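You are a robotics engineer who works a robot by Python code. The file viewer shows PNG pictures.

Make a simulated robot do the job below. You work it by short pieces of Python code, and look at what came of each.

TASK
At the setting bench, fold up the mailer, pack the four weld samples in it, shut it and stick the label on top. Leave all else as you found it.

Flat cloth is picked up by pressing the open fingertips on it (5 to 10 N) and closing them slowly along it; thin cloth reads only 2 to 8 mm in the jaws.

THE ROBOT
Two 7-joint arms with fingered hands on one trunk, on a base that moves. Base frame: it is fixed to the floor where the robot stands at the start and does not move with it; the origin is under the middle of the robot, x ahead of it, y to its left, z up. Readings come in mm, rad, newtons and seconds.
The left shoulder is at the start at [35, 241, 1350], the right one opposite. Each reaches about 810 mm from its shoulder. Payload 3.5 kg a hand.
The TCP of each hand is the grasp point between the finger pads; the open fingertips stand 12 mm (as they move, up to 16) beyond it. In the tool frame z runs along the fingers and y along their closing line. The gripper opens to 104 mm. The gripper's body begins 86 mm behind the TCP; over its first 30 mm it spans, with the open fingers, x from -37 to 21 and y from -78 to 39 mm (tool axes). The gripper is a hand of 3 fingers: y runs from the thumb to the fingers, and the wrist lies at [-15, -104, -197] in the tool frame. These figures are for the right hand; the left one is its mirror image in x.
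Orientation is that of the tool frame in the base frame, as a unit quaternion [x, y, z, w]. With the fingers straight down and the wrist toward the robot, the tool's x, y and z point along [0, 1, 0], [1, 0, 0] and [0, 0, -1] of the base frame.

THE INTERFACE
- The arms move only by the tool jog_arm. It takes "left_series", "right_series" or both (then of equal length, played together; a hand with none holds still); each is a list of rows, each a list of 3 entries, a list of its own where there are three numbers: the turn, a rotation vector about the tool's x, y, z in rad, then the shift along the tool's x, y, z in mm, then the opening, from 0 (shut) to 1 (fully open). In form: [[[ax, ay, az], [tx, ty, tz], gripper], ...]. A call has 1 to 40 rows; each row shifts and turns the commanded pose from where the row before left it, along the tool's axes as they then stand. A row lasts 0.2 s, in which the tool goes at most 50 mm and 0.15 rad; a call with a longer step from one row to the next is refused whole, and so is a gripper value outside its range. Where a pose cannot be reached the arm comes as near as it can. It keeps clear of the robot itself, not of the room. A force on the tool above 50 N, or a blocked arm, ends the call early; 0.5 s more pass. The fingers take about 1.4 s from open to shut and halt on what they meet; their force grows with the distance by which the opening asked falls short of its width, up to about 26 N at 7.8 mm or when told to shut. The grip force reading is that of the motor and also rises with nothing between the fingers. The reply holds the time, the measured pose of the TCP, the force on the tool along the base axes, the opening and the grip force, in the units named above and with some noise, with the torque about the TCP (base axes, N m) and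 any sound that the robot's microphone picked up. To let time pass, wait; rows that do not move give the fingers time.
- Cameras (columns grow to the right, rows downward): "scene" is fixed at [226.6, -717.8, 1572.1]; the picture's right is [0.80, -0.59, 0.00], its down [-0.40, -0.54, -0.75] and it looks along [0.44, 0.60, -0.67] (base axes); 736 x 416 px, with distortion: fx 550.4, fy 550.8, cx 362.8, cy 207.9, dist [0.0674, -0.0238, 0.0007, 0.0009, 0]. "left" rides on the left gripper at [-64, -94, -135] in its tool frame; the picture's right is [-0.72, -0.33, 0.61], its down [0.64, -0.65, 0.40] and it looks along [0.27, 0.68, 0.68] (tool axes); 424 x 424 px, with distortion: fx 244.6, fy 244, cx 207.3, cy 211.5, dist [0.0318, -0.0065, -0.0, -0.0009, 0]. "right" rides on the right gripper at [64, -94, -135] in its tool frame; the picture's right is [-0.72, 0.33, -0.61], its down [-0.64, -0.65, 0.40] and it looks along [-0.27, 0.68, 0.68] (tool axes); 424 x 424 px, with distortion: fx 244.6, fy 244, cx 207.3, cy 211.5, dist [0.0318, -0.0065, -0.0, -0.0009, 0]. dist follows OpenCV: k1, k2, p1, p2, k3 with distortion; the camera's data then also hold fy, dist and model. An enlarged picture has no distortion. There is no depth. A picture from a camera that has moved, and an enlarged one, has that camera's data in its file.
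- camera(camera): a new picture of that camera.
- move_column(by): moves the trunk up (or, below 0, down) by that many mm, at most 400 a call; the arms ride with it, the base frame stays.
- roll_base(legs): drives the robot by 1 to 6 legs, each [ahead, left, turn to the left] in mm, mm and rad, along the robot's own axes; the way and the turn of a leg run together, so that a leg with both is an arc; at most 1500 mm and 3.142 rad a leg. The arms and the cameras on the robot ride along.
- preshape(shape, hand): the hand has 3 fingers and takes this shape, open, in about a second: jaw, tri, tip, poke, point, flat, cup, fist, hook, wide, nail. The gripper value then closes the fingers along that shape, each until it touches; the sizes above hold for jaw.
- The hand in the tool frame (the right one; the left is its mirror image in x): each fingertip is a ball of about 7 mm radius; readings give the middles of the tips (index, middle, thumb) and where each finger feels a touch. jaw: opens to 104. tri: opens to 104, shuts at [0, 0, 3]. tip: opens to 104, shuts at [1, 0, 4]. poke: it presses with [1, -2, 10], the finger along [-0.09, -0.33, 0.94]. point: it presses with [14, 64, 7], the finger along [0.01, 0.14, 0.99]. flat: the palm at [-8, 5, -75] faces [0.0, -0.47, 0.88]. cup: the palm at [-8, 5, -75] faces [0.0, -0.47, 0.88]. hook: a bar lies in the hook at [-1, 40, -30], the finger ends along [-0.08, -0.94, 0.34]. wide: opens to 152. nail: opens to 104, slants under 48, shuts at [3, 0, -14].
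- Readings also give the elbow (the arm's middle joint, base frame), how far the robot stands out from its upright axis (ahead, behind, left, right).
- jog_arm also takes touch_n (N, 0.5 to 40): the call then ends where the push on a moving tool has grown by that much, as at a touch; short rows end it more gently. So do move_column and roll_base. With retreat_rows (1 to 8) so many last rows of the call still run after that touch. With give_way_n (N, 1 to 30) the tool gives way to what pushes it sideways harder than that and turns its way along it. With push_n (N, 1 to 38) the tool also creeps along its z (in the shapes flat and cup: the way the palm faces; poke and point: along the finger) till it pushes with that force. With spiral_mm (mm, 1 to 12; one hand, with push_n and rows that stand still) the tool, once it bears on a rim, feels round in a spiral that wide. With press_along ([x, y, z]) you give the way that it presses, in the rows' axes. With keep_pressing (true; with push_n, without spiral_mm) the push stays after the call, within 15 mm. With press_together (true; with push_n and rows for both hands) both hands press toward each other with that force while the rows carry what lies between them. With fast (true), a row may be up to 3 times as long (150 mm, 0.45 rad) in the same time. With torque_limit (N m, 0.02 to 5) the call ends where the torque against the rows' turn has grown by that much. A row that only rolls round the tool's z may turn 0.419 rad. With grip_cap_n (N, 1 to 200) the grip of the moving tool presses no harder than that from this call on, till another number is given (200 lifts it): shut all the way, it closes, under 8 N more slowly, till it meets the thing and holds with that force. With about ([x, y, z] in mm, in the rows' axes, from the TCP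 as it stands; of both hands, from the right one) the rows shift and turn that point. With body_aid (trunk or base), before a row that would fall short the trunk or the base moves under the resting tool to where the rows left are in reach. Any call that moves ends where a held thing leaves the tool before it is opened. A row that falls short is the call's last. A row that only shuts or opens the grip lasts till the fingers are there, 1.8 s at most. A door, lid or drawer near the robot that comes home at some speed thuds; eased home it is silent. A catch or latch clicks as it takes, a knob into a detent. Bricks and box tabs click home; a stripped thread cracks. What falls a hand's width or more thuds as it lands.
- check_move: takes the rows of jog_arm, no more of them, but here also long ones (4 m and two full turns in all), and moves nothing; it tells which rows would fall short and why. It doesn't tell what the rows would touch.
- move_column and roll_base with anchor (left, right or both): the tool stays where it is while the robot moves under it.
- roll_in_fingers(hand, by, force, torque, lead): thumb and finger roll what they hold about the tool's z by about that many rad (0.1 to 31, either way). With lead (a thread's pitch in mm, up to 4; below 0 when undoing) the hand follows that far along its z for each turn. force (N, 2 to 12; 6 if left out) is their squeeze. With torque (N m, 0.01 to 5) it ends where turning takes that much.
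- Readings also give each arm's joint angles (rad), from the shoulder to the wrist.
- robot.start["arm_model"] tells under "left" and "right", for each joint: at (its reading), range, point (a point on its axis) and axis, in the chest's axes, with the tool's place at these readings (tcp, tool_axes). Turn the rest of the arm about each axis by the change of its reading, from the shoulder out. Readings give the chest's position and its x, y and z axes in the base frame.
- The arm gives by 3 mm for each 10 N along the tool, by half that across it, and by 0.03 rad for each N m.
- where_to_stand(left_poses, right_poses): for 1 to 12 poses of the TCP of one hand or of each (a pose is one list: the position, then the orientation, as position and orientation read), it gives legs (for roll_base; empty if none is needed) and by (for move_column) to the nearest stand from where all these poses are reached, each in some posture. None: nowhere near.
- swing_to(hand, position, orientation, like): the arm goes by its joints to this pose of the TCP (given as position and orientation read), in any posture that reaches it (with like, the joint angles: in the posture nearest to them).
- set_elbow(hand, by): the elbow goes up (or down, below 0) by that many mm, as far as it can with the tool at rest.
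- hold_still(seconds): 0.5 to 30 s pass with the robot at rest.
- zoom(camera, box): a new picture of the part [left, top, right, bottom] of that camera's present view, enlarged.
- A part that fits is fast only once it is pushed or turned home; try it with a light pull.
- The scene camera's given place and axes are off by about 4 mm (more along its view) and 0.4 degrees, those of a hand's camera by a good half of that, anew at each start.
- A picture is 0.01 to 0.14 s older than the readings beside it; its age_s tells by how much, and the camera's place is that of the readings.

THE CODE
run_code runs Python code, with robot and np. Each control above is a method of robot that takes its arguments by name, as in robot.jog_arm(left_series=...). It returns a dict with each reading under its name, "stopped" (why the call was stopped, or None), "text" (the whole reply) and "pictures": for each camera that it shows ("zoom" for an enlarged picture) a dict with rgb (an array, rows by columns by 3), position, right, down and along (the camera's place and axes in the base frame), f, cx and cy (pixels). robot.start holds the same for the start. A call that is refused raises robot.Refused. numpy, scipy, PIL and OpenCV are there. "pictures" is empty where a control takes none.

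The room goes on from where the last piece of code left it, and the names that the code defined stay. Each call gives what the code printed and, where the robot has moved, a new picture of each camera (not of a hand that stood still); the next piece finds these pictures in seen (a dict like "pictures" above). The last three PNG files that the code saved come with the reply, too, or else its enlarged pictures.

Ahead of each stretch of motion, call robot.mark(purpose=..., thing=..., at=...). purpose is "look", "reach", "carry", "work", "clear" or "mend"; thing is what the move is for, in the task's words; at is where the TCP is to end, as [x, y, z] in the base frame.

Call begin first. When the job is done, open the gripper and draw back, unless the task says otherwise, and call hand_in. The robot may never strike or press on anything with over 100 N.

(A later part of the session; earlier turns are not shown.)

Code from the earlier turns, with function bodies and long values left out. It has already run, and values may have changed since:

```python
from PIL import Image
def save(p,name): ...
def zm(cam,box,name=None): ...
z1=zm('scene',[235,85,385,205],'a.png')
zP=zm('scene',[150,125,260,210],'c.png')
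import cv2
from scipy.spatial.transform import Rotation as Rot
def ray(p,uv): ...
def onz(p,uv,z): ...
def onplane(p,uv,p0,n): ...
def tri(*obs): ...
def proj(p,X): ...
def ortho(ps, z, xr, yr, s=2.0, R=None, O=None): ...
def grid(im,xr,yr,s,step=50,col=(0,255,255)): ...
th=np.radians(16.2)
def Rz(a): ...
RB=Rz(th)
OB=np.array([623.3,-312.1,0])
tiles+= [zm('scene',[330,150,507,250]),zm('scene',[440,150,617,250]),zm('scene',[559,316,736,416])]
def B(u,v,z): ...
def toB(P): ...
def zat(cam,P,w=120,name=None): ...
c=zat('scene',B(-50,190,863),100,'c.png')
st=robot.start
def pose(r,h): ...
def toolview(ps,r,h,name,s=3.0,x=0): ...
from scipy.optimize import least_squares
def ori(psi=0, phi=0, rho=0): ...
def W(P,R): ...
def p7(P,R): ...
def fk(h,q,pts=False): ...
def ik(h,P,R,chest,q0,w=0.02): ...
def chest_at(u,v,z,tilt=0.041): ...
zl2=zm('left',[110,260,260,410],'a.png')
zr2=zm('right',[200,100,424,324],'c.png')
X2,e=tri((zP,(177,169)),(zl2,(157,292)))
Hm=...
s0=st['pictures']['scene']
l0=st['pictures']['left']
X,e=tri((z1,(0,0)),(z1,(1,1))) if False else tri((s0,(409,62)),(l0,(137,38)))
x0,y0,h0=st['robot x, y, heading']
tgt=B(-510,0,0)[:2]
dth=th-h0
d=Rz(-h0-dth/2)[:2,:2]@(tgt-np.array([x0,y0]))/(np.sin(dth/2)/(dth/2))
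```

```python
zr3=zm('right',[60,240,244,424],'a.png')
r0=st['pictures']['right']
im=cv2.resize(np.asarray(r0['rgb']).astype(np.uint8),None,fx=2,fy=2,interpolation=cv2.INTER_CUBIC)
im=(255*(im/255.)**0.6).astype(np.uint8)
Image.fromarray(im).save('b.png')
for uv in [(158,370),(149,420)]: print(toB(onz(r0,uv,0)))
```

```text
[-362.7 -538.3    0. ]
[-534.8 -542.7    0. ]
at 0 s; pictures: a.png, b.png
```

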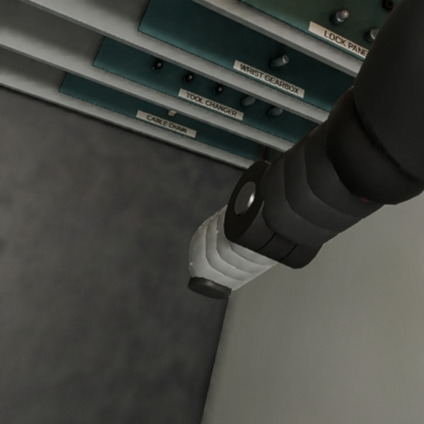

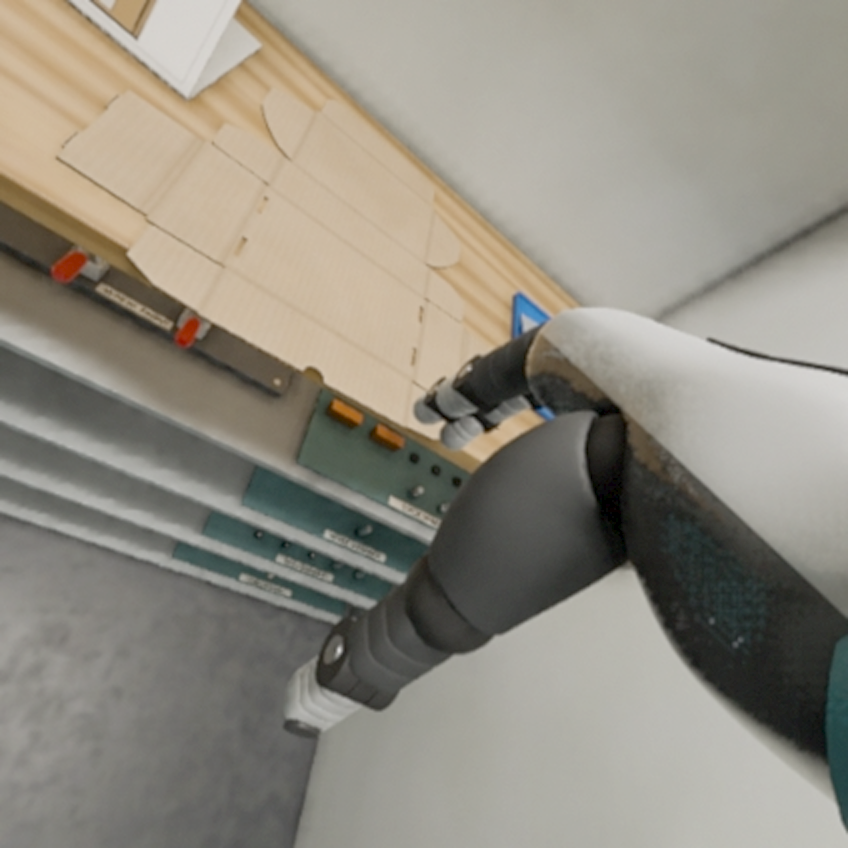

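```python
S={}
def upd(r):
    S['r']=r; return r
def show(r=None,hs=('left','right')):
    r=r or S['r']
    print('t',r['time_s'],'stopped:',r['stopped'])
    for h in hs:
        P,R=pose(r,h); Pb=toB(P); Rb=RB.T@R
        print(h,'P',Pb,'z',np.array2string(Rb[:,2],precision=2),'y',np.array2string(Rb[:,1],precision=2),'F',np.array(r[h+'_wrist_force'])@RB,'T',np.array2string(np.array(r[h+'_wrist_torque'])@RB,precision=2),'w',r[h+'_gripper_width'],'g',r[h+'_grip_force'])
        print('   elbow',toB(r[h+'_elbow']),'q',np.array2string(np.array(r[h+'_joint angles']),precision=2))
    for l in r['text'].split('\n'):
        if not any(l.startswith(k) for k in ('time_s','left_position','right_position','left_orientation','right_orientation','left_wrist','right_wrist','left_grip','right_grip','left_shape','right_shape','left_fingertips','right_fingertips','left_joint','right_joint','left_elbow','right_elbow','trunk travel','robot x','stands out','chest')): print('   >',l)
tgt=B(-500,60,0)[:2]
d=Rz(-h0-dth/2)[:2,:2]@(tgt-np.array([x0,y0]))/(np.sin(dth/2)/(dth/2))
robot.mark(purpose='reach',thing='mailer',at=[float(x) for x in B(-85,54,1084)])
r=upd(robot.roll_base(legs=[[float(d[0]),float(d[1]),float(dth)]]))
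show(); print(r['robot x, y, heading'],tgt,th)
if r['stopped'] is None:
    r=upd(robot.move_column(by=-100)); show(); print(r['text'])
```

```text
t 3.3 stopped: None
left P [ -85.7   56.9 1082.5] z [ 0.  0. -1.] y [1. 0. 0.] F [ 0.1 -0.1 -0.2] T [-0.01 -0.02 -0.01] w 103.5 g 0.0
   elbow [-300.1  251.8 1100. ] q [ 0.54 -0.1  -0.8   1.99 -0.2  -1.96  0.72]
right P [-199.9 -319.9 1068.4] z [-0. -0. -1.] y [ 1.    0.01 -0.  ] F [0.1 0.2 0.5] T [-0.02 -0.01  0.  ] w 103.7 g 0.1
   elbow [-565.9 -415.1 1195.1] q [-0.68  0.85  0.67  2.51  0.86 -1.27  0.38]
[132.3, -389.2, 0.286] [ 126.4 -394. ] 0.2827433388230814
t 5.1 stopped: None
left P [-85.   55.6 983.4] z [ 0.  0. -1.] y [1. 0. 0.] F [-0.8 -0.4 -0.4] T [-0.01 -0.01 -0.02] w 103.5 g 0.1
   elbow [-276.6  264.2  999.8] q [ 0.61 -0.06 -0.88  2.05 -0.15 -2.01  0.81]
right P [-199.4 -322.1  957. ] z [-0.04 -0.   -1.  ] y [ 1.    0.01 -0.04] F [ 0.9 -0.6 -0.4] T [ 0.01 -0.01 -0.02] w 103.7 g 0.0
   elbow [-553.9 -398.5 1076.3] q [-0.6   0.76  0.66  2.51  0.86 -1.35  0.31]
time_s: 5.1
left_position: [526.2, -282.4, 983.4]
left_orientation: [0.599, 0.801, 0.001, 0.0]
left_wrist_force: [-0.7, -0.6, -0.4]
left_wrist_torque: [-0.01, -0.01, -0.02]
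left_gripper_width: 103.5
left_grip_force: 0.1
left_shape: jaw
left_fingertips: [[-5.4, 57.4, 2.7], [11.1, 59.0, 4.4], [0.5, -59.3, 2.1]]
left_joint angles: [0.613, -0.058, -0.878, 2.054, -0.15, -2.012, 0.808]
left_elbow: [284.0, -135.6, 999.8]
right_position: [521.7, -677.0, 957.0]
right_orientation: [0.598, 0.801, -0.018, -0.013]
right_wrist_force: [1.0, -0.3, -0.4]
right_wrist_torque: [0.01, -0.01, -0.02]
right_gripper_width: 103.7
right_grip_force: 0.0
right_shape: jaw
right_fingertips: [[6.3, 57.8, 3.6], [-10.5, 60.0, 3.9], [-0.2, -59.2, 2.4]]
right_joint angles: [-0.599, 0.761, 0.661, 2.513, 0.86, -1.351, 0.307]
right_elbow: [202.6, -849.3, 1076.3]
trunk travel left (down, up): [-345.0, 409.0]
robot x, y, heading: [132.6, -389.7, 0.286]
stands out: [486.0, 240.0, 302.0, 534.0]
chest position: [161.8, -380.7, 1250.5]
chest axes: [[0.955, 0.2816, -0.0936], [-0.2828, 0.9592, -0.0002], [0.0897, 0.0266, 0.9956]]
at 5 s; pictures: scene, right, left
```

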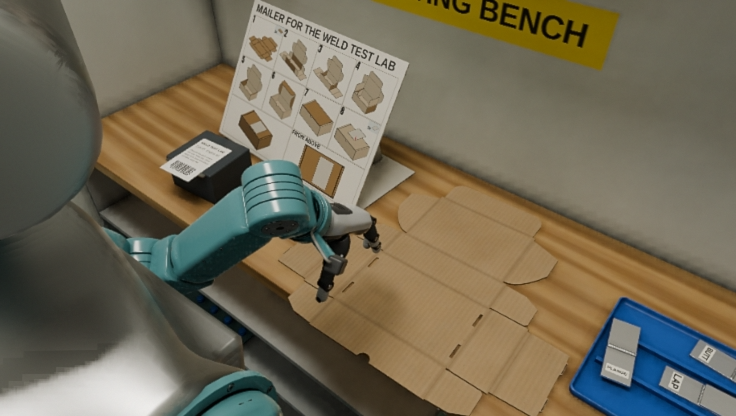

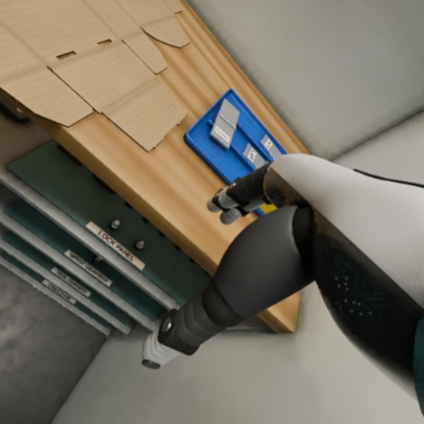

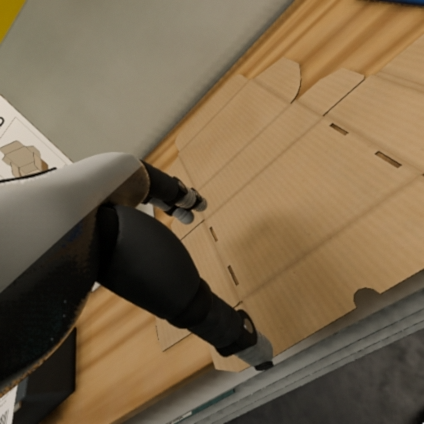

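```python
tl=[zm('left',b) for b in ([212,0,424,212],[212,190,424,402],[130,100,342,312])]
tr=[zm('right',b) for b in ([0,0,212,212],[120,60,332,272])]
xr=(-150,150);yr=(-260,200)
Image.fromarray(grid(ortho(tl,863,xr,yr,2.5,RB,OB),xr,yr,2.5)).save('a.png')
xr=(-160,250);yr=(-600,0)
Image.fromarray(grid(ortho(tr+[seen['right']],861,xr,yr,2,RB,OB),xr,yr,2)).save('b.png')
zt=zm('right',[175,80,305,210],'c.png')
```

```text
at 5 s; pictures: a.png, b.png, c.png
```

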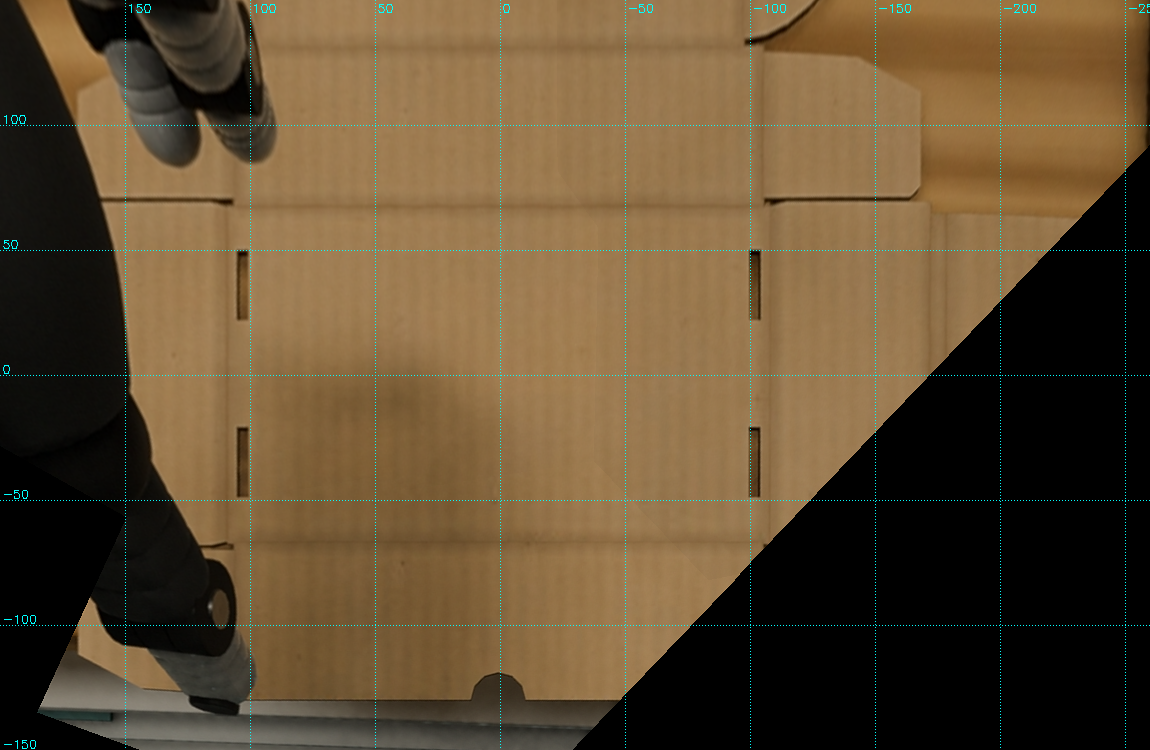

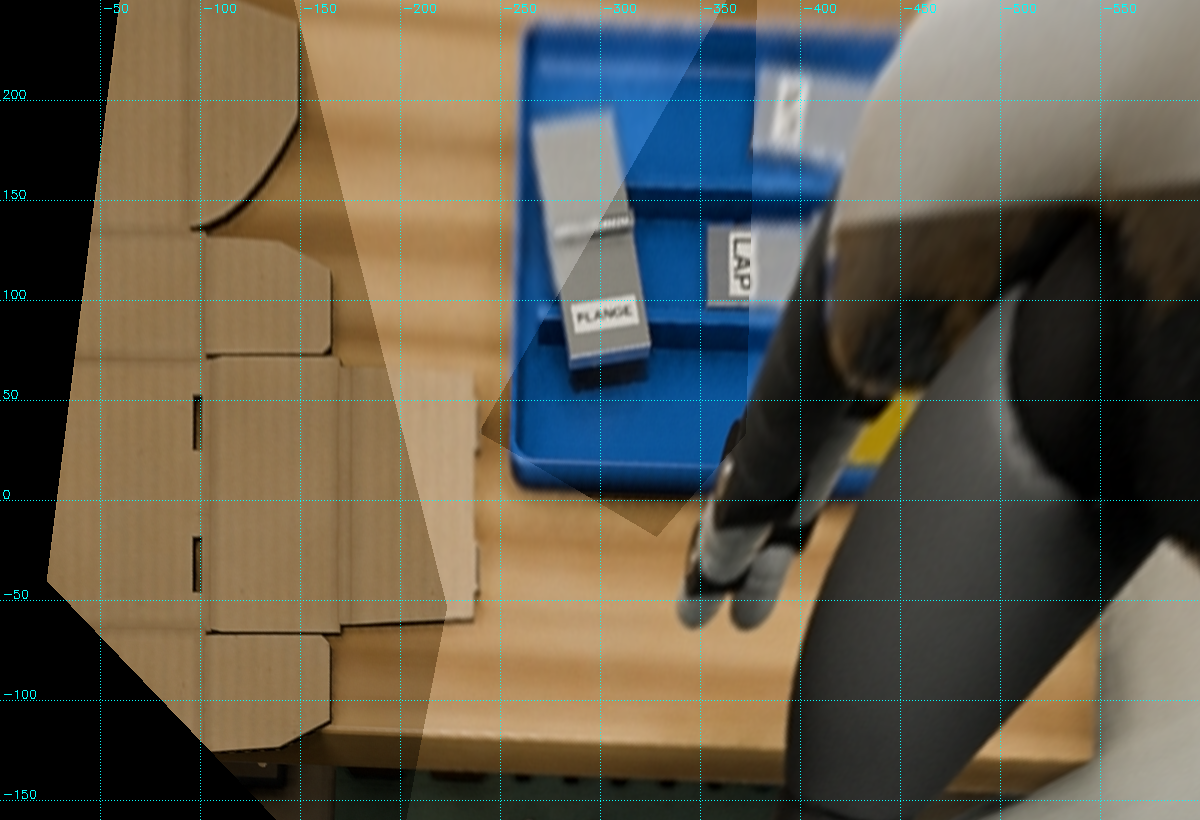

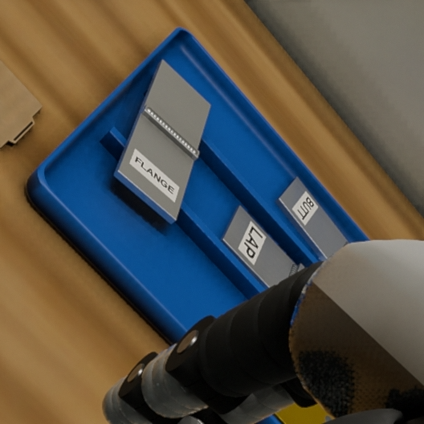

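```python
from scipy.spatial.transform import Slerp
from scipy.interpolate import PchipInterpolator
CMD={}; G={'left':1.0,'right':1.0}
def cur(h):
    P,R=pose(S['r'],h); return toB(P),RB.T@R
def sync(*hs):
    for h in hs or ('left','right'): CMD[h]=cur(h)
sync()
def ang(Ra,Rb): return np.linalg.norm(Rot.from_matrix(Ra.T@Rb).as_rotvec())
def dense(h,wps,step=30,astep=0.12,n=None,smooth=True):
    # wps: list of (P,R,opening mm or None); starts from the commanded pose
    Ps=[CMD[h][0]];Rs=[CMD[h][1]];gs=[G[h]]
    for P,R,w in wps:
        Ps.append(np.array(P,float));Rs.append(Rs[-1] if R is None else R);gs.append(gs[-1] if w is None else min(1,max(0,w/104.)))
    t=[0]
    for i in range(1,len(Ps)): t.append(t[-1]+max(np.linalg.norm(Ps[i]-Ps[i-1])/step,ang(Rs[i-1],Rs[i])/astep,abs(gs[i]-gs[i-1])/0.14,1e-3))
    t=np.array(t); n=n or max(1,int(np.ceil(t[-1]-1e-6))); ts=np.linspace(0,t[-1],n+1)[1:]
    Pi=PchipInterpolator(t,np.array(Ps))(ts) if (smooth and len(Ps)>2) else np.stack([np.interp(ts,t,np.array(Ps)[:,k]) for k in range(3)],1)
    Ri=Slerp(t,Rot.from_matrix(np.array(Rs)))(np.clip(ts,0,t[-1])).as_matrix(); gi=np.interp(ts,t,gs)
    return [(Pi[i],Ri[i],float(gi[i])) for i in range(n)]
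def torows(start,seq):
    P,R=start; rows=[]
    for Pn,Rn,g in seq:
        rows.append([[float(x) for x in Rot.from_matrix(R.T@Rn).as_rotvec()],[float(x) for x in R.T@(Pn-P)],float(min(1,max(0,g)))]); P,R=Pn,Rn
    return rows
def pad(seqs,hold=0):
    n=max(len(s) for s in seqs.values())+hold
    return {h:list(s)+[s[-1]]*(n-len(s)) for h,s in seqs.items()}
def chk(**seqs):
    seqs=pad(seqs); n=len(next(iter(seqs.values()))); k=int(np.ceil(n/40))
    r=robot.check_move(**{h+'_series':torows(CMD[h],s[k-1::k]) for h,s in seqs.items()}); print('check',n,'rows:',r['text']); return r
def run(left=None,right=None,hold=0,**kw):
    seqs=pad({h:s for h,s in (('left',left),('right',right)) if s is not None},hold); n=len(next(iter(seqs.values())))
    for i in range(0,n,40):
        r=upd(robot.jog_arm(**{h+'_series':torows(CMD[h],s[i:i+40]) for h,s in seqs.items()},**kw))
        for h,s in seqs.items():
            e=s[i:i+40][-1]; CMD[h]=(e[0],e[1]); G[h]=e[2]
        if r['stopped']:
            sync(*seqs.keys()); print('STOPPED',r['stopped']); break
    return r
def mark(p,t,P): robot.mark(purpose=p,thing=t,at=[float(x) for x in B(*P)])
def thumb(w): return np.array([0,-(w/2+7.6),2.5+4*np.sin(np.pi*w/104)])
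def fing(h,w): return np.array([2.5 if h=='left' else -2.5,(w/2+7.0),4+4*np.sin(np.pi*w/104)])
def tcp(X,R,off): return np.array(X,float)-R@off
def chest():
    r=S['r']; return np.array(r['chest position']),np.array(r['chest axes']).T
def simik(h,seq,every=3):
    q=np.array(S['r'][h+'_joint angles']); C=chest()
    for i,(P,R,g) in enumerate(seq):
        q,e,a=ik(h,*W(P,R),C,q)
        if i%every==0 or i==len(seq)-1:
            o=fk(h,q,True)[2]; print(i,P,np.array2string(q,precision=2),'elb',toB(C[0]+C[1]@o[3]),'wr',toB(C[0]+C[1]@o[5]),round(e,1),round(a,1))
RL=ori(-15,65)
sL=dense('left',[((-150,40,930),ori(-8,35),60),(tcp((-145,30,846),RL,thumb(45)),RL,45)])
sR=dense('right',[((-80,-190,950),ori(40,5),60),((8,-62,892),ori(80,0),30)])
chk(left=sL,right=sR); simik('left',sL); simik('right',sR)
```

```text
check 12 rows: left hand would fall short: row 3, 4, 5, 6, 7, 8, 9, 10 (row 3: the arm would meet the robot's body; short by 16.0 mm and 0.105 rad; another posture of the arm reaches the last pose; with body_aid the robot looks for a place from which the rows are in reach)
left fingertips at the last pose, as now bent (base frame): [[509.0, -328.0, 926.0], [510.0, -311.0, 927.0], [459.0, -323.0, 821.0]]
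right fingertips at the last pose, as now bent (base frame): [[638.0, -311.0, 890.0], [654.0, -308.0, 889.0], [656.0, -427.0, 891.0]]
0 [-104.1   52.6  974.2] [ 0.55  0.   -1.    2.15 -0.26 -1.95  0.86] elb [-296.1  281.1  984.8] wr [-229.9   71.5 1158.1] 0.0 0.0
3 [-144.6   43.8  944.6] [ 0.43  0.2  -1.36  2.23 -0.68 -1.69  1.08] elb [-339.   335.4  966. ] wr [-322.4   78.5 1075.8] 0.0 0.0
6 [-149.5   35.7  912. ] [ 0.41  0.31 -1.59  2.02 -1.11 -1.46  1.44] elb [-351.2  369.5  967.6] wr [-357.    89.8  975.6] 0.0 0.0
9 [-138.3   28.2  876. ] [ 0.46  0.28 -1.73  1.61 -1.5  -1.44  1.89] elb [-342.3  360.2  968.7] wr [-349.7  100.5  864.8] 0.0 0.0
0 [-177.5 -300.   956.8] [-0.51  0.83  0.55  2.48  0.88 -1.31  0.28] elb [-530.  -411.2 1077.3] wr [-274.6 -328.1 1156.3] 0.0 0.0
3 [-116.6 -234.3  953.7] [-0.12  0.95  0.12  2.33  0.96 -1.2   0.11] elb [-449.8 -425.1 1074.1] wr [-209.8 -300.1 1146.1] 0.0 0.0
6 [ -64.1 -169.2  946.4] [ 0.31  0.82 -0.24  2.11  1.08 -1.25 -0.22] elb [-368.8 -392.4 1047.7] wr [-135.4 -265.1 1135.5] 0.0 0.0
9 [ -18.4 -104.7  918.6] [ 0.62  0.59 -0.49  1.75  1.15 -1.35 -0.59] elb [-289.8 -333.4 1037.7] wr [ -49.4 -211.2 1112.8] 0.0 0.0
11 [  8. -62. 892.] [ 0.77  0.42 -0.61  1.44  1.19 -1.39 -0.87] elb [-245.3 -284.8 1044.1] wr [   4.8 -167.5 1089.2] 0.0 0.0
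at 5 s; pictures: scene
```

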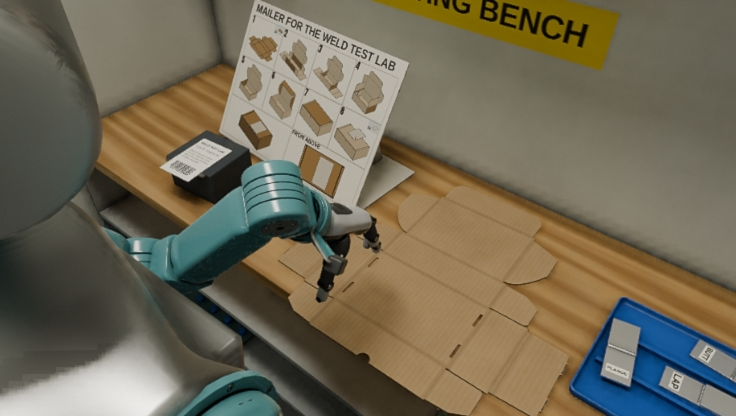

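```python
def seqchk(h,wps,**k):
    s=dense(h,wps,**k); n=len(s); kk=int(np.ceil(n/40)); ss=s[kk-1::kk]
    r=robot.check_move(**{h+'_series':torows(CMD[h],ss)}); print(len(ss),r['text'].split('\n')[0]); return ss
for psi in (-30,-45,-60):
    RL=ori(psi,62)
    print(psi); ss=seqchk('left',[((-125,60,940),ori(psi*0.7,30),60),(tcp((-142,45,846),RL,thumb(45)),RL,45),(tcp((-119,35,850),RL,thumb(45)),RL,45),(tcp((-55,30,910),ori(-15,15),thumb(45)),ori(-15,15),45),((-68,30,900),ori(0,0),0),((-150,30,1000),ori(0,0),0),((-153,30,900),ori(0,0),0),((-105,30,875),ori(0,0),104)])
print(S['r']['chest position'],toB(S['r']['chest position']))
```

```text
-30
37 left hand would fall short: row 5, 6, 7, 8, 9, 10 (row 5: the arm would meet the robot's body; short by 10.0 mm and 0.122 rad; another posture of the arm reaches the last pose; with body_aid the robot looks for a place from which the rows are in reach)
-45
39 every row is in reach
-60
20 every row is in reach
[161.8, -380.7, 1250.5] [-462.3   62.9 1250.5]
at 5 s; pictures: scene
```

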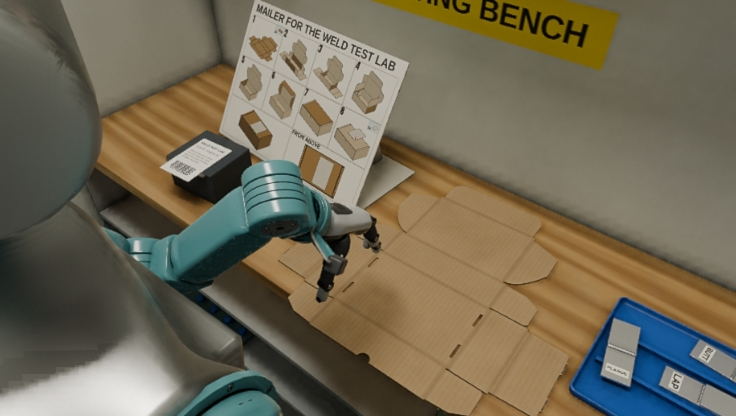

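```python
RL=ori(-45,70)
Ra=ori(-30,32)
sL=dense('left',[(tcp((-156,58,915),Ra,thumb(70)),Ra,70),(tcp((-146,55,848),RL,thumb(45)),RL,45)])
sR=dense('right',[((-80,-190,950),ori(40,3),60),((8,-62,888),ori(80,0),30)])
r=chk(left=sL,right=sR)
if 'fall short' not in r['text']:
    mark('reach','mailer',(8,-62,888))
    run(sL,sR); show(); print(S['r']['left_fingertips'],S['r']['right_fingertips'],CMD['left'][0],S['r']['chest position'])
```

```text
check 13 rows: every row is in reach
left fingertips at the last pose, as now bent (base frame): [[488.0, -317.0, 931.0], [497.0, -303.0, 932.0], [455.0, -292.0, 822.0]]
right fingertips at the last pose, as now bent (base frame): [[638.0, -312.0, 886.0], [654.0, -309.0, 885.0], [656.0, -427.0, 887.0]]
t 8.2 stopped: None
left P [-143.1   52.6  877.8] z [ 0.66 -0.67 -0.34] y [ 0.24 -0.24  0.94] F [-0.9 -0.1  0.3] T [-0.03  0.04 -0.06] w 44.9 g 0.0
   elbow [-376.4  445.2  987.6] q [ 0.32  0.58 -1.38  1.64 -2.2  -0.86  2.6 ]
right P [ 10.2 -62.5 890.5] z [-0.    0.01 -1.  ] y [0.17 0.99 0.01] F [-0.5  0.7 -0.1] T [ 0.01  0.03 -0.01] w 29.2 g 0.0
   elbow [-242.2 -294.2 1054.1] q [ 0.81  0.46 -0.68  1.43  1.25 -1.34 -0.87]
   > left joints allow a turn about the tool's z of: [3.491, -1.571]
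   > right joints allow a turn about the tool's z of: [2.618, -1.396]
[[-6.8, 28.5, 4.1], [10.9, 30.4, 4.2], [0.5, -30.5, 2.9]] [[6.0, 22.0, 4.1], [-10.5, 22.2, 1.8], [0.4, -23.4, 2.6]] [-143.    52.   878.5] [163.3, -380.4, 1250.8]
at 8 s; pictures: scene, right, left
```

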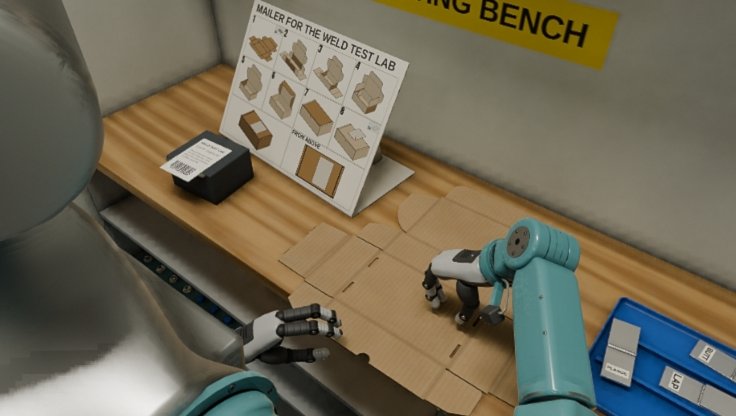

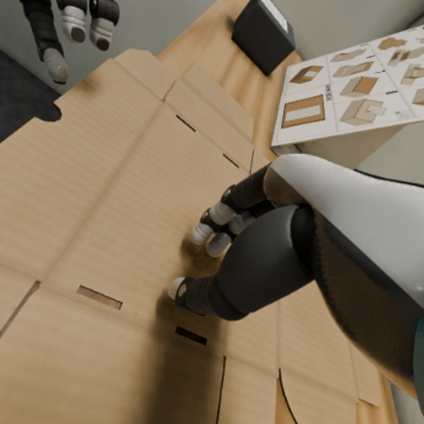

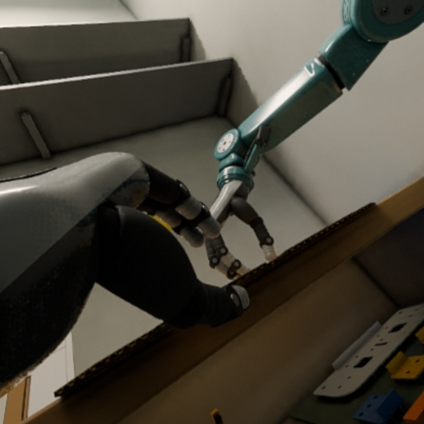

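```python
mark('work','mailer',(8,-62,875))
r=run(right=dense('right',[((8,-62,879),None,None)],step=9))
r=upd(robot.jog_arm(right_series=[[[0,0,0],[0,0,0],G['right']]]*6,push_n=12,keep_pressing=True)); show(); sync('right')
print(r['right_fingertips'])
P,R=cur('right'); print([P+R@np.array(t) for t in r['right_fingertips']])
z=zm('left',[150,200,330,380],'a.png')
lp=robot.camera(camera='left')['pictures']['left']
print(proj(z,[B(-129.5,v,862) for v in (100,55,0,-100)]))
```

```text
t 10.6 stopped: None
left P [-143.2   52.7  877.7] z [ 0.66 -0.67 -0.34] y [ 0.25 -0.24  0.94] F [ 0.5  0.1 -0.3] T [0.02 0.04 0.01] w 45.3 g 0.1
   elbow [-377.4  442.6  989.8] q [ 0.32  0.58 -1.38  1.64 -2.19 -0.85  2.6 ]
right P [ 11.5 -62.1 874.1] z [ 0.01  0.01 -1.  ] y [0.18 0.98 0.01] F [0.3 3.7 8.1] T [ 0.18  0.04 -0.03] w 27.4 g 0.1
   elbow [-243.8 -291.8 1046.5] q [ 0.79  0.44 -0.69  1.39  1.24 -1.3  -0.9 ]
   > left_mean force: [-0.06, -0.11, -0.04]
   > right_mean force: [-0.2, -0.64, 8.29]
   > right_still pressing with: 12
   > right_touch: [[10.3, 16.5, 10.3], -, -]
   > right joints allow a turn about the tool's z of: [2.793, -1.222]
[[5.8, 16.6, 2.9], [-10.8, 19.5, 2.7], [1.2, -12.0, 1.5]]
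[array([  8.8, -44.7, 871.3]), array([ 25.6, -44.8, 871.6]), array([  8.3, -73.7, 872.5])]
[[ 32.8 285. ]
 [167.1 207.5]
 [296.5 132.8]
 [467.9  33.8]]
at 11 s; pictures: scene, right, a.png
```

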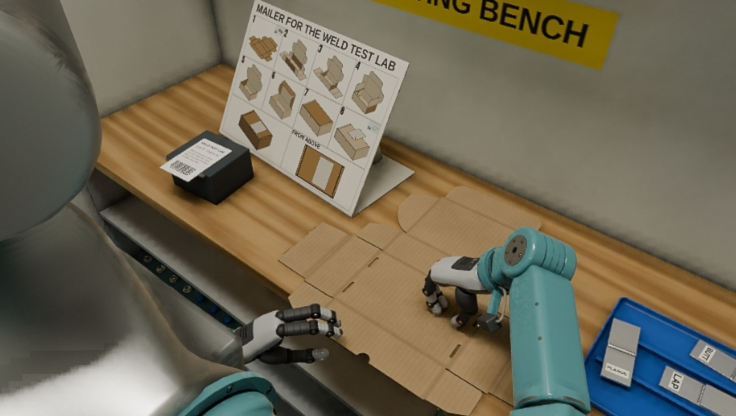

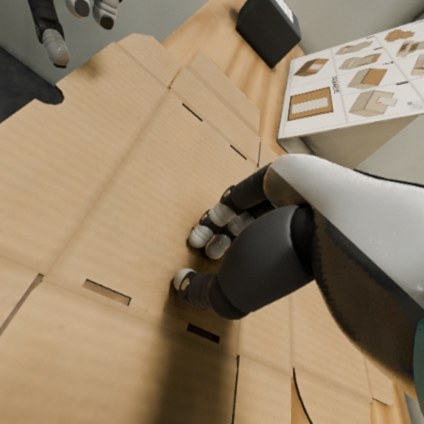

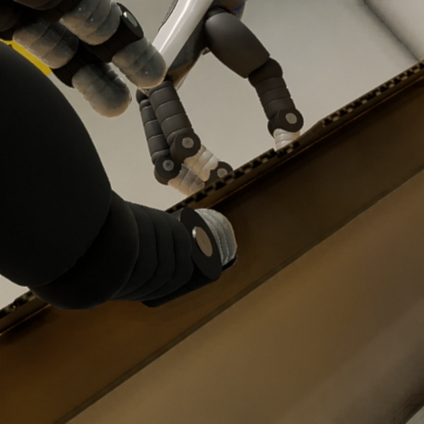

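```python
a=zat('scene',B(10,-60,890),110,'a.png')
b=zm('right',[140,180,290,330],'b.png')
c=zm('right',[0,0,160,160],'c.png')
for uv in [(0,333),(190,192),(424,63)]: print(toB(onplane(z,uv,B(-129.5,0,0),RB[:,0])))
r=robot.camera(camera='scene'); print(r['text'])
```

```text
[-129.5  112.4  855.7]
[-129.5   45.8  862.6]
[-129.5  -69.1  860.7]
taken
at 11 s; pictures: a.png, b.png, c.png
```

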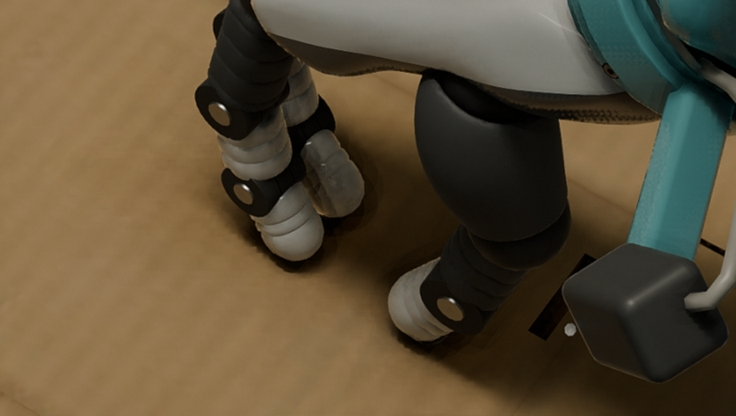

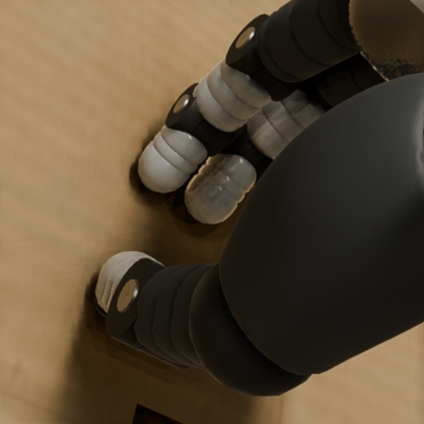

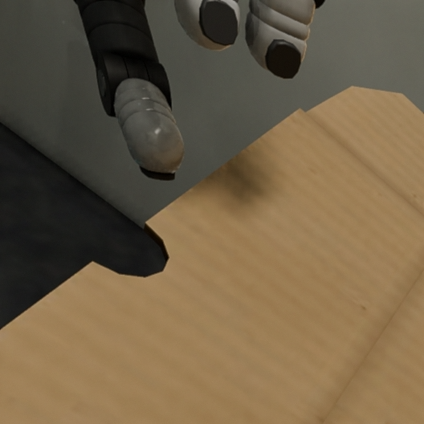

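```python
ZF=864.2; ZH=862.7
def lerp(a,b,t): t=min(1,max(0,t)); return a+(b-a)*t
def fw(thd,r,v,off=9,u0=-67):
    t=np.radians(thd); return np.array([u0-r*np.cos(t)-off*np.sin(t),v,ZH+r*np.sin(t)-off*np.cos(t)])
def Lfw(thd):
    R=ori(lerp(-45,-8,(thd-10)/90),lerp(70,22,(thd-10)/90))
    return (tcp(fw(thd,lerp(54,48,thd/45),lerp(45,35,thd/90)),R,thumb(45)*[1,1,0]+[0,0,3]),R,45)
wp=[(tcp((-123,46,846.5),RL,np.array([0,-30.3,3])),RL,45)]+[Lfw(t) for t in range(0,111,10)]
sL=dense('left',wp,step=10,astep=0.08)
r=chk(left=sL)
if 'fall short' not in r['text']:
    mark('work','mailer front wall',wp[-1][0])
    r=run(left=sL,hold=4); show()
    def tips(h):
        P,R=cur(h); return np.array([P+R@np.array(t) for t in S['r'][h+'_fingertips']])
    print(tips('left'),fw(110,48,35),S['r']['left_fingertips'],S['r']['right_fingertips'])
```

```text
check 19 rows: every row is in reach
left fingertips at the last pose, as now bent (base frame): [[612.0, -292.0, 931.0], [610.0, -275.0, 931.0], [556.0, -294.0, 910.0]]
t 15.7 stopped: None
left P [-34.3  31.2 926.4] z [ 0.37 -0.06 -0.93] y [ 0.92 -0.13  0.37] F [-4.  -0.1  0.5] T [0.01 0.06 0.04] w 45.4 g 0.1
   elbow [-348.7  282.9  961.3] q [ 0.35  0.01 -0.9   1.92 -0.49 -1.31  0.75]
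right P [ 13.2 -63.5 875. ] z [ 0.01 -0.   -1.  ] y [0.17 0.98 0.  ] F [ 3.4 -0.5 12.3] T [-0.22  0.02  0.09] w 27.9 g 0.0
   elbow [-240.6 -288.6 1047.1] q [ 0.79  0.44 -0.69  1.39  1.23 -1.31 -0.91]
   > left_mean force: [-4.18, -0.65, 0.73]
   > left_touch: [-, -, [0.4, -24.6, 4.0]]
   > right_mean force: [2.97, 0.44, 11.98]
   > right_still pressing with: 12
   > right_touch: [[9.7, 23.2, 11.4], -, [3.0, -25.8, 12.2]]
   > left joints allow a turn about the tool's z of: [4.538, -0.175]
[[ -6.7  21.4 933.8]
 [ -3.2  37.7 933.9]
 [-61.8  35.1 912.4]] [-59.   35.  910.9] [[-5.8, 29.4, 3.9], [10.9, 30.4, 4.2], [0.0, -31.0, 2.6]] [[6.1, 21.6, 5.3], [-11.2, 22.3, 4.4], [-0.9, -22.7, 3.3]]
at 16 s; pictures: scene, left
```

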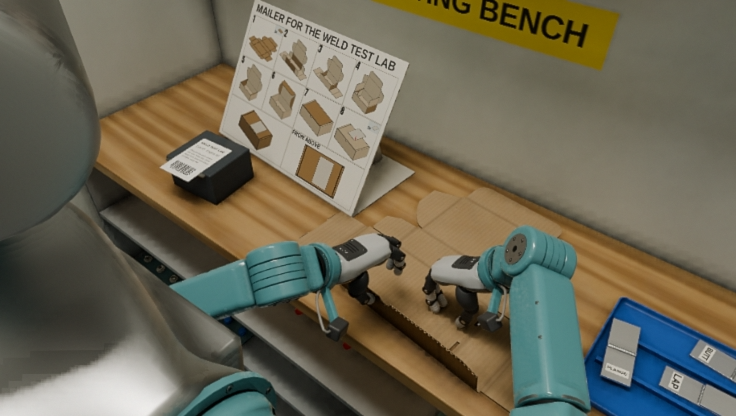

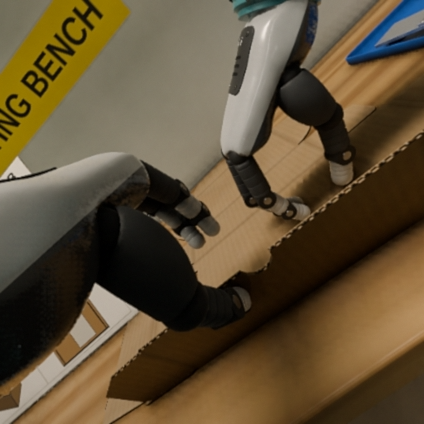

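```python
def top(z=864,xr=(-200,350),yr=(-290,290),s=2.0,name='a.png',extra=[]):
    global tiles
    tiles=[zm('scene',[x0,y0,x0+177,y0+100]) for x0 in (250,340,430) for y0 in (165,240,316)]
    Image.fromarray(grid(ortho(tiles+extra,z,xr,yr,s,RB,OB),xr,yr,s)).save(name)
top()
b=zm('scene',[310,250,520,400],'b.png')
```

```text
at 16 s; pictures: a.png, b.png
```

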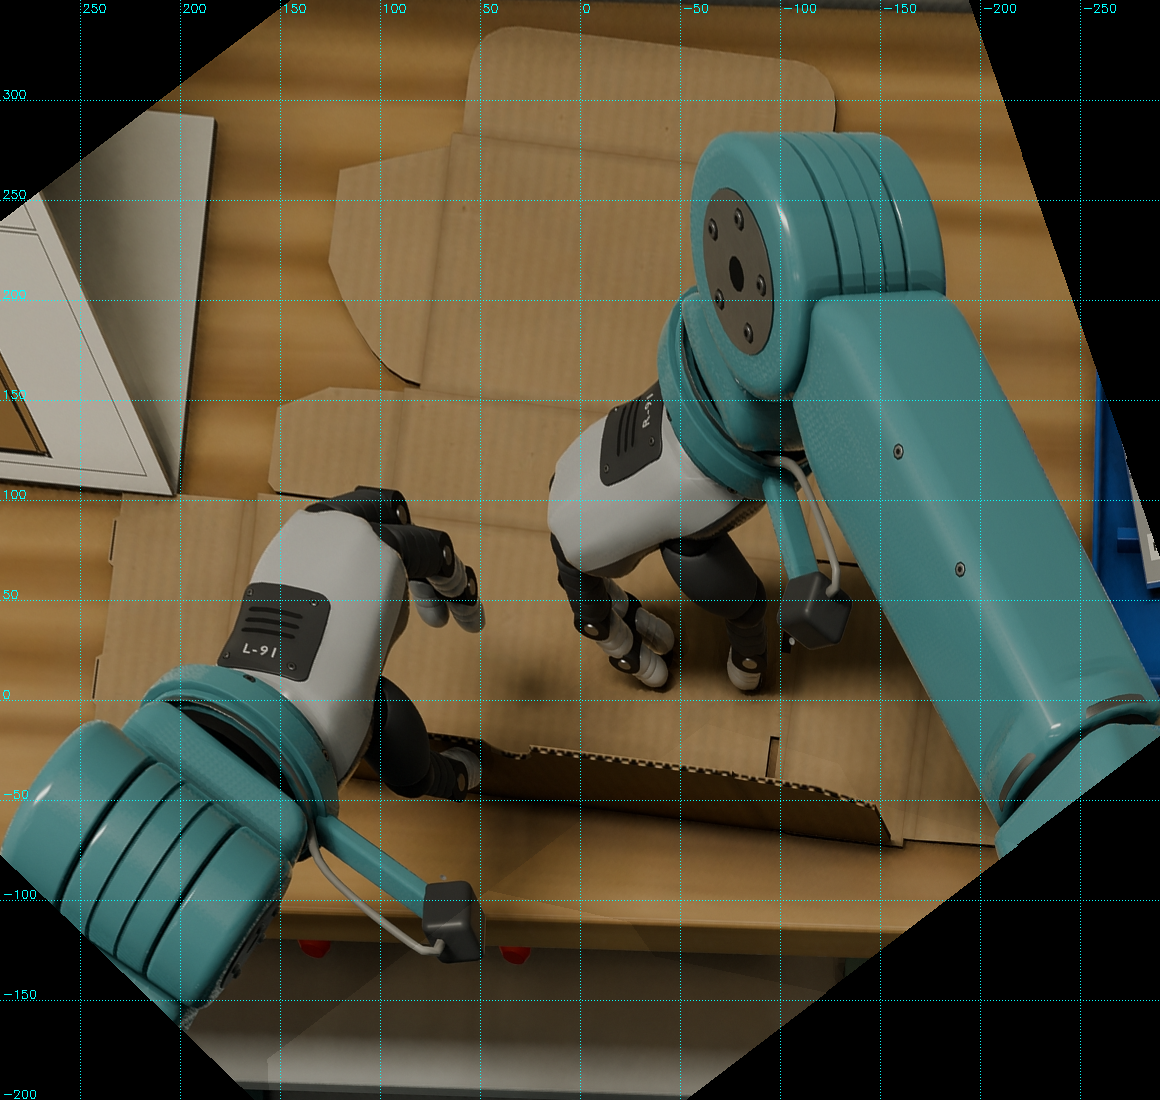

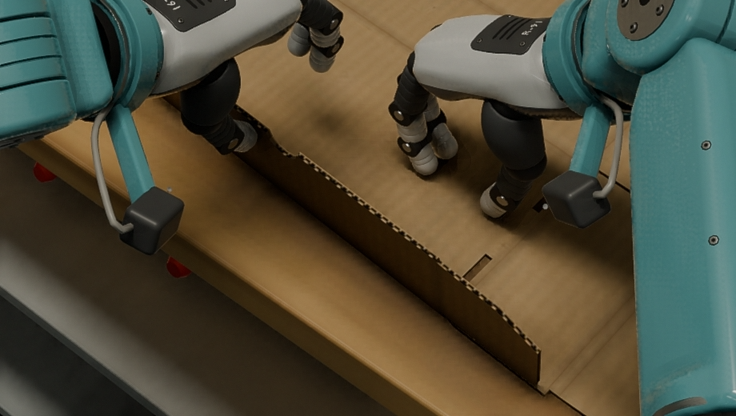

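```python
def hinge(p,a,deg):
    T=np.eye(4); r=Rot.from_rotvec(np.array(a,float)*np.radians(deg)).as_matrix(); T[:3,:3]=r; p=np.array(p,float); T[:3,3]=p-r@p; return T
BX=dict(u=0,v=0,z=862.2,yaw=0,pitch=0,roll=0,front=0,back=0,lid=0,tuck=0,wingL=0,wingR=0,earFL=0,earFR=0,earBL=0,earBR=0,sideL=0,sideR=0,topL=0,topR=0,inL=0,inR=0)
def frames(b):
    T=np.eye(4); T[:3,:3]=Rot.from_euler('ZYX',np.radians([b['yaw'],-b['pitch'],b['roll']])).as_matrix(); T[:3,3]=[b['u'],b['v'],b['z']]
    F={'floor':T}
    F['front']=T@hinge((-67,0,0),(0,1,0),b['front']); F['back']=T@hinge((67,0,0),(0,-1,0),b['back'])
    F['lid']=F['back']@hinge((130,0,0),(0,-1,0),b['lid']); F['tuck']=F['lid']@hinge((259.5,0,0),(0,-1,0),b['tuck'])
    for n,s in (('L',1),('R',-1)):
        F['wing'+n]=F['lid']@hinge((0,97.5*s,0),(s,0,0),b['wing'+n])
        F['earF'+n]=F['front']@hinge((0,105*s,0),(s,0,0),b['earF'+n]); F['earB'+n]=F['back']@hinge((0,105*s,0),(s,0,0),b['earB'+n])
        F['side'+n]=T@hinge((0,108*s,0),(s,0,0),b['side'+n]); F['top'+n]=F['side'+n]@hinge((0,171*s,0),(s,0,0),b['top'+n]); F['in'+n]=F['top'+n]@hinge((0,177.5*s,0),(s,0,0),b['in'+n])
    return F
OUT={'floor':[(-67,-108),(-67,108),(67,108),(67,-108)],'front':[(-67,-105),(-67,105),(-129.5,105),(-129.5,11),(-119,0),(-129.5,-11),(-129.5,-105)],'back':[(67,-105),(67,105),(130,105),(130,-105)],
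 'lid':[(130,-97.5),(130,97.5),(259.5,97.5),(259.5,-97.5)],'tuck':[(259.5,-92.5),(259.5,92.5),(296,92.5),(310,86),(317,71),(317,-71),(310,-86),(296,-92.5)]}
for n,s in (('L',1),('R',-1)):
    OUT['wing'+n]=[(u,v*s) for u,v in [(131.5,97.5),(137,115),(153,131),(188,151),(234,151),(253,97.5)]]
    e=[(69.5,105),(69.5,163),(73,167),(112,167),(125,142),(127.5,105)]
    OUT['earB'+n]=[(u,v*s) for u,v in e]; OUT['earF'+n]=[(-u,v*s) for u,v in e]
    OUT['side'+n]=[(u,v*s) for u,v in [(-68,108),(-68,171),(68,171),(68,108)]]
    OUT['top'+n]=[(u,v*s) for u,v in [(-64,171),(-64,177.5),(64,177.5),(64,171)]]
    OUT['in'+n]=[(u,v*s) for u,v in [(-64,177.5),(-61,238.5),(-47,238.5),(-47,241.5),(-23,241.5),(-23,238.5),(23,238.5),(23,241.5),(47,241.5),(47,238.5),(61,238.5),(64,177.5)]]
def bp(panel,u,v,w=0,b=None):
    return (frames(b or BX)[panel]@np.array([u,v,w,1.]))[:3]
def BW(P): return np.atleast_2d(P)@RB.T+OB
def overlay(p,name,b=None,w=1.5,s=1):
    im=np.asarray(p['rgb']).astype(np.uint8).copy(); F=frames(b or BX)
    if s!=1: im=cv2.resize(im,None,fx=s,fy=s,interpolation=cv2.INTER_CUBIC)
    for k,o in OUT.items():
        X=BW(np.array([(F[k]@np.array([u,v,w,1.]))[:3] for u,v in o]))
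        Xd=np.concatenate([np.linspace(X[i],X[(i+1)%len(X)],8) for i in range(len(X))])
        dep=(Xd-np.array(p['position']))@np.array(p['along']); uv=(proj(p,Xd)+.5)*s-.5
        for i in range(len(uv)-1):
            if dep[i]>20 and dep[i+1]>20 and np.abs(uv[i:i+2]).max()<3000: cv2.line(im,tuple(np.round(uv[i]*8).astype(int).tolist()),tuple(np.round(uv[i+1]*8).astype(int).tolist()),(0,255,0),1,cv2.LINE_AA,3)
    Image.fromarray(im).save(name)
def fit(obs,keys,tops=[]):
    # obs: (picture, pixel, panel, (u,v,w)); tops: ((u,v) seen in the top view, panel, (u,v,w))
    def f(x):
        b=dict(BX); b.update(zip(keys,x)); o=[]
        for p,uv,pn,q in obs:
            X=BW(bp(pn,*q,b=b))[0]; a,d=ray(p,uv); o+=list(np.cross(X-a,d))
        for uv,pn,q in tops: o+=list(bp(pn,*q,b=b)[:2]-np.array(uv))
        return np.array(o)
    s=least_squares(f,[BX[k] for k in keys]); BX.update(zip(keys,[float(x) for x in s.x]))
    print({k:round(BX[k],1) for k in keys},'rms',round(float(np.sqrt(np.mean(s.fun**2))),2),'max',round(float(np.abs(s.fun).max()),2))
def tp(c,r,xr=(-200,350),yr=(-290,290),s=2.0): return (xr[1]-r/s,yr[1]-c/s)
fit([],['u','v','yaw'],[(tp(452,133),'lid',(259.5,97.5,0)),(tp(340,171),'wingL',(234,151,0)),(tp(123,493),'inL',(61,238.5,0)),(tp(903,846),'sideR',(-68,-171,0)),(tp(258,492),'sideL',(68,171,0))])
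BX['front']=80
fit([(b,(300,155),'front',(-129.5,-11,0)),(b,(540,349),'earFR',(-112,-167,0))],['front'])
overlay(b,'a.png',s=1.6)
```

```text
{'u': 14.5, 'v': -0.7, 'yaw': -7.0} rms 0.64 max 1.08
{'front': 80.7} rms 1.17 max 2.49
at 16 s; pictures: a.png
```

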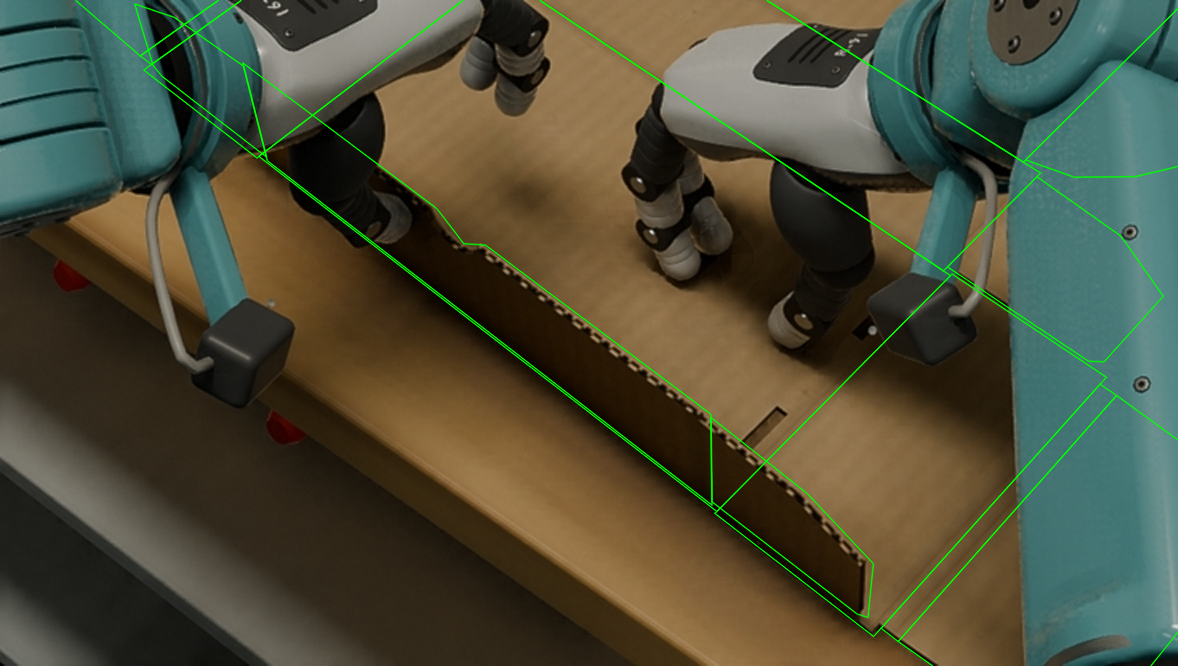

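```python
def X_(P): return Rz(np.radians(BX['yaw']))@np.array(P,float)+np.array([BX['u'],BX['v'],0])
def O_(psi=0,phi=0,rho=0): return ori(psi+BX['yaw'],phi,rho)
def thumb(w): return np.array([0,-(w/2+7.8),2.8])
def fing(h,w): return np.array([2.5 if h=='left' else -2.5,(w/2+7.2),4.1])
mark('mend','mailer front wall',X_((-80,15,905)))
R1=O_(0,25)
sL=dense('left',[(tcp(X_(fw(60,48,30)),R1,thumb(36)),R1,36),(tcp(X_(fw(55,46,20)),R1,thumb(30)),R1,30)],step=10)
run(left=sL)
r=upd(robot.jog_arm(right_series=[[[0,0,0],[0,0,0],G['right']]]*5,push_n=20,keep_pressing=True)); show(); sync('right')
print(r['right_fingertips'])
b=zm('scene',[310,250,520,400]); overlay(b,'a.png',s=1.6)
```

```text
t 18.7 stopped: None
left P [-64.2  30.2 907. ] z [ 0.42 -0.05 -0.91] y [ 0.9  -0.11  0.42] F [-0.9  1.4 -0.9] T [-0.01  0.02  0.03] w 29.1 g 0.0
   elbow [-380.4  289.7  952.6] q [ 0.24  0.04 -0.96  1.95 -0.65 -1.26  0.84]
right P [ 13.7 -63.7 874.5] z [ 0.01 -0.   -1.  ] y [0.17 0.98 0.  ] F [ 1.2 -0.9 20. ] T [-0.35  0.09  0.08] w 31.2 g 0.1
   elbow [-243.4 -289.4 1050.9] q [ 0.79  0.44 -0.69  1.39  1.23 -1.31 -0.91]
   > left_mean force: [-0.74, -0.03, -0.56]
   > left_touch: [-, -, [-0.2, -17.2, -0.3]]
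   > right_mean force: [2.96, -0.55, 18.52]
   > right_still pressing with: 20
   > right_touch: [[10.3, 23.4, 12.2], [-8.1, 20.6, 12.3], [4.3, -26.7, 11.6]]
   > right joints allow a turn about the tool's z of: [2.618, -1.222]
[[5.7, 22.3, 4.0], [-11.6, 23.0, 3.9], [0.0, -23.3, 3.3]]
at 19 s; pictures: scene, right, left, a.png
```

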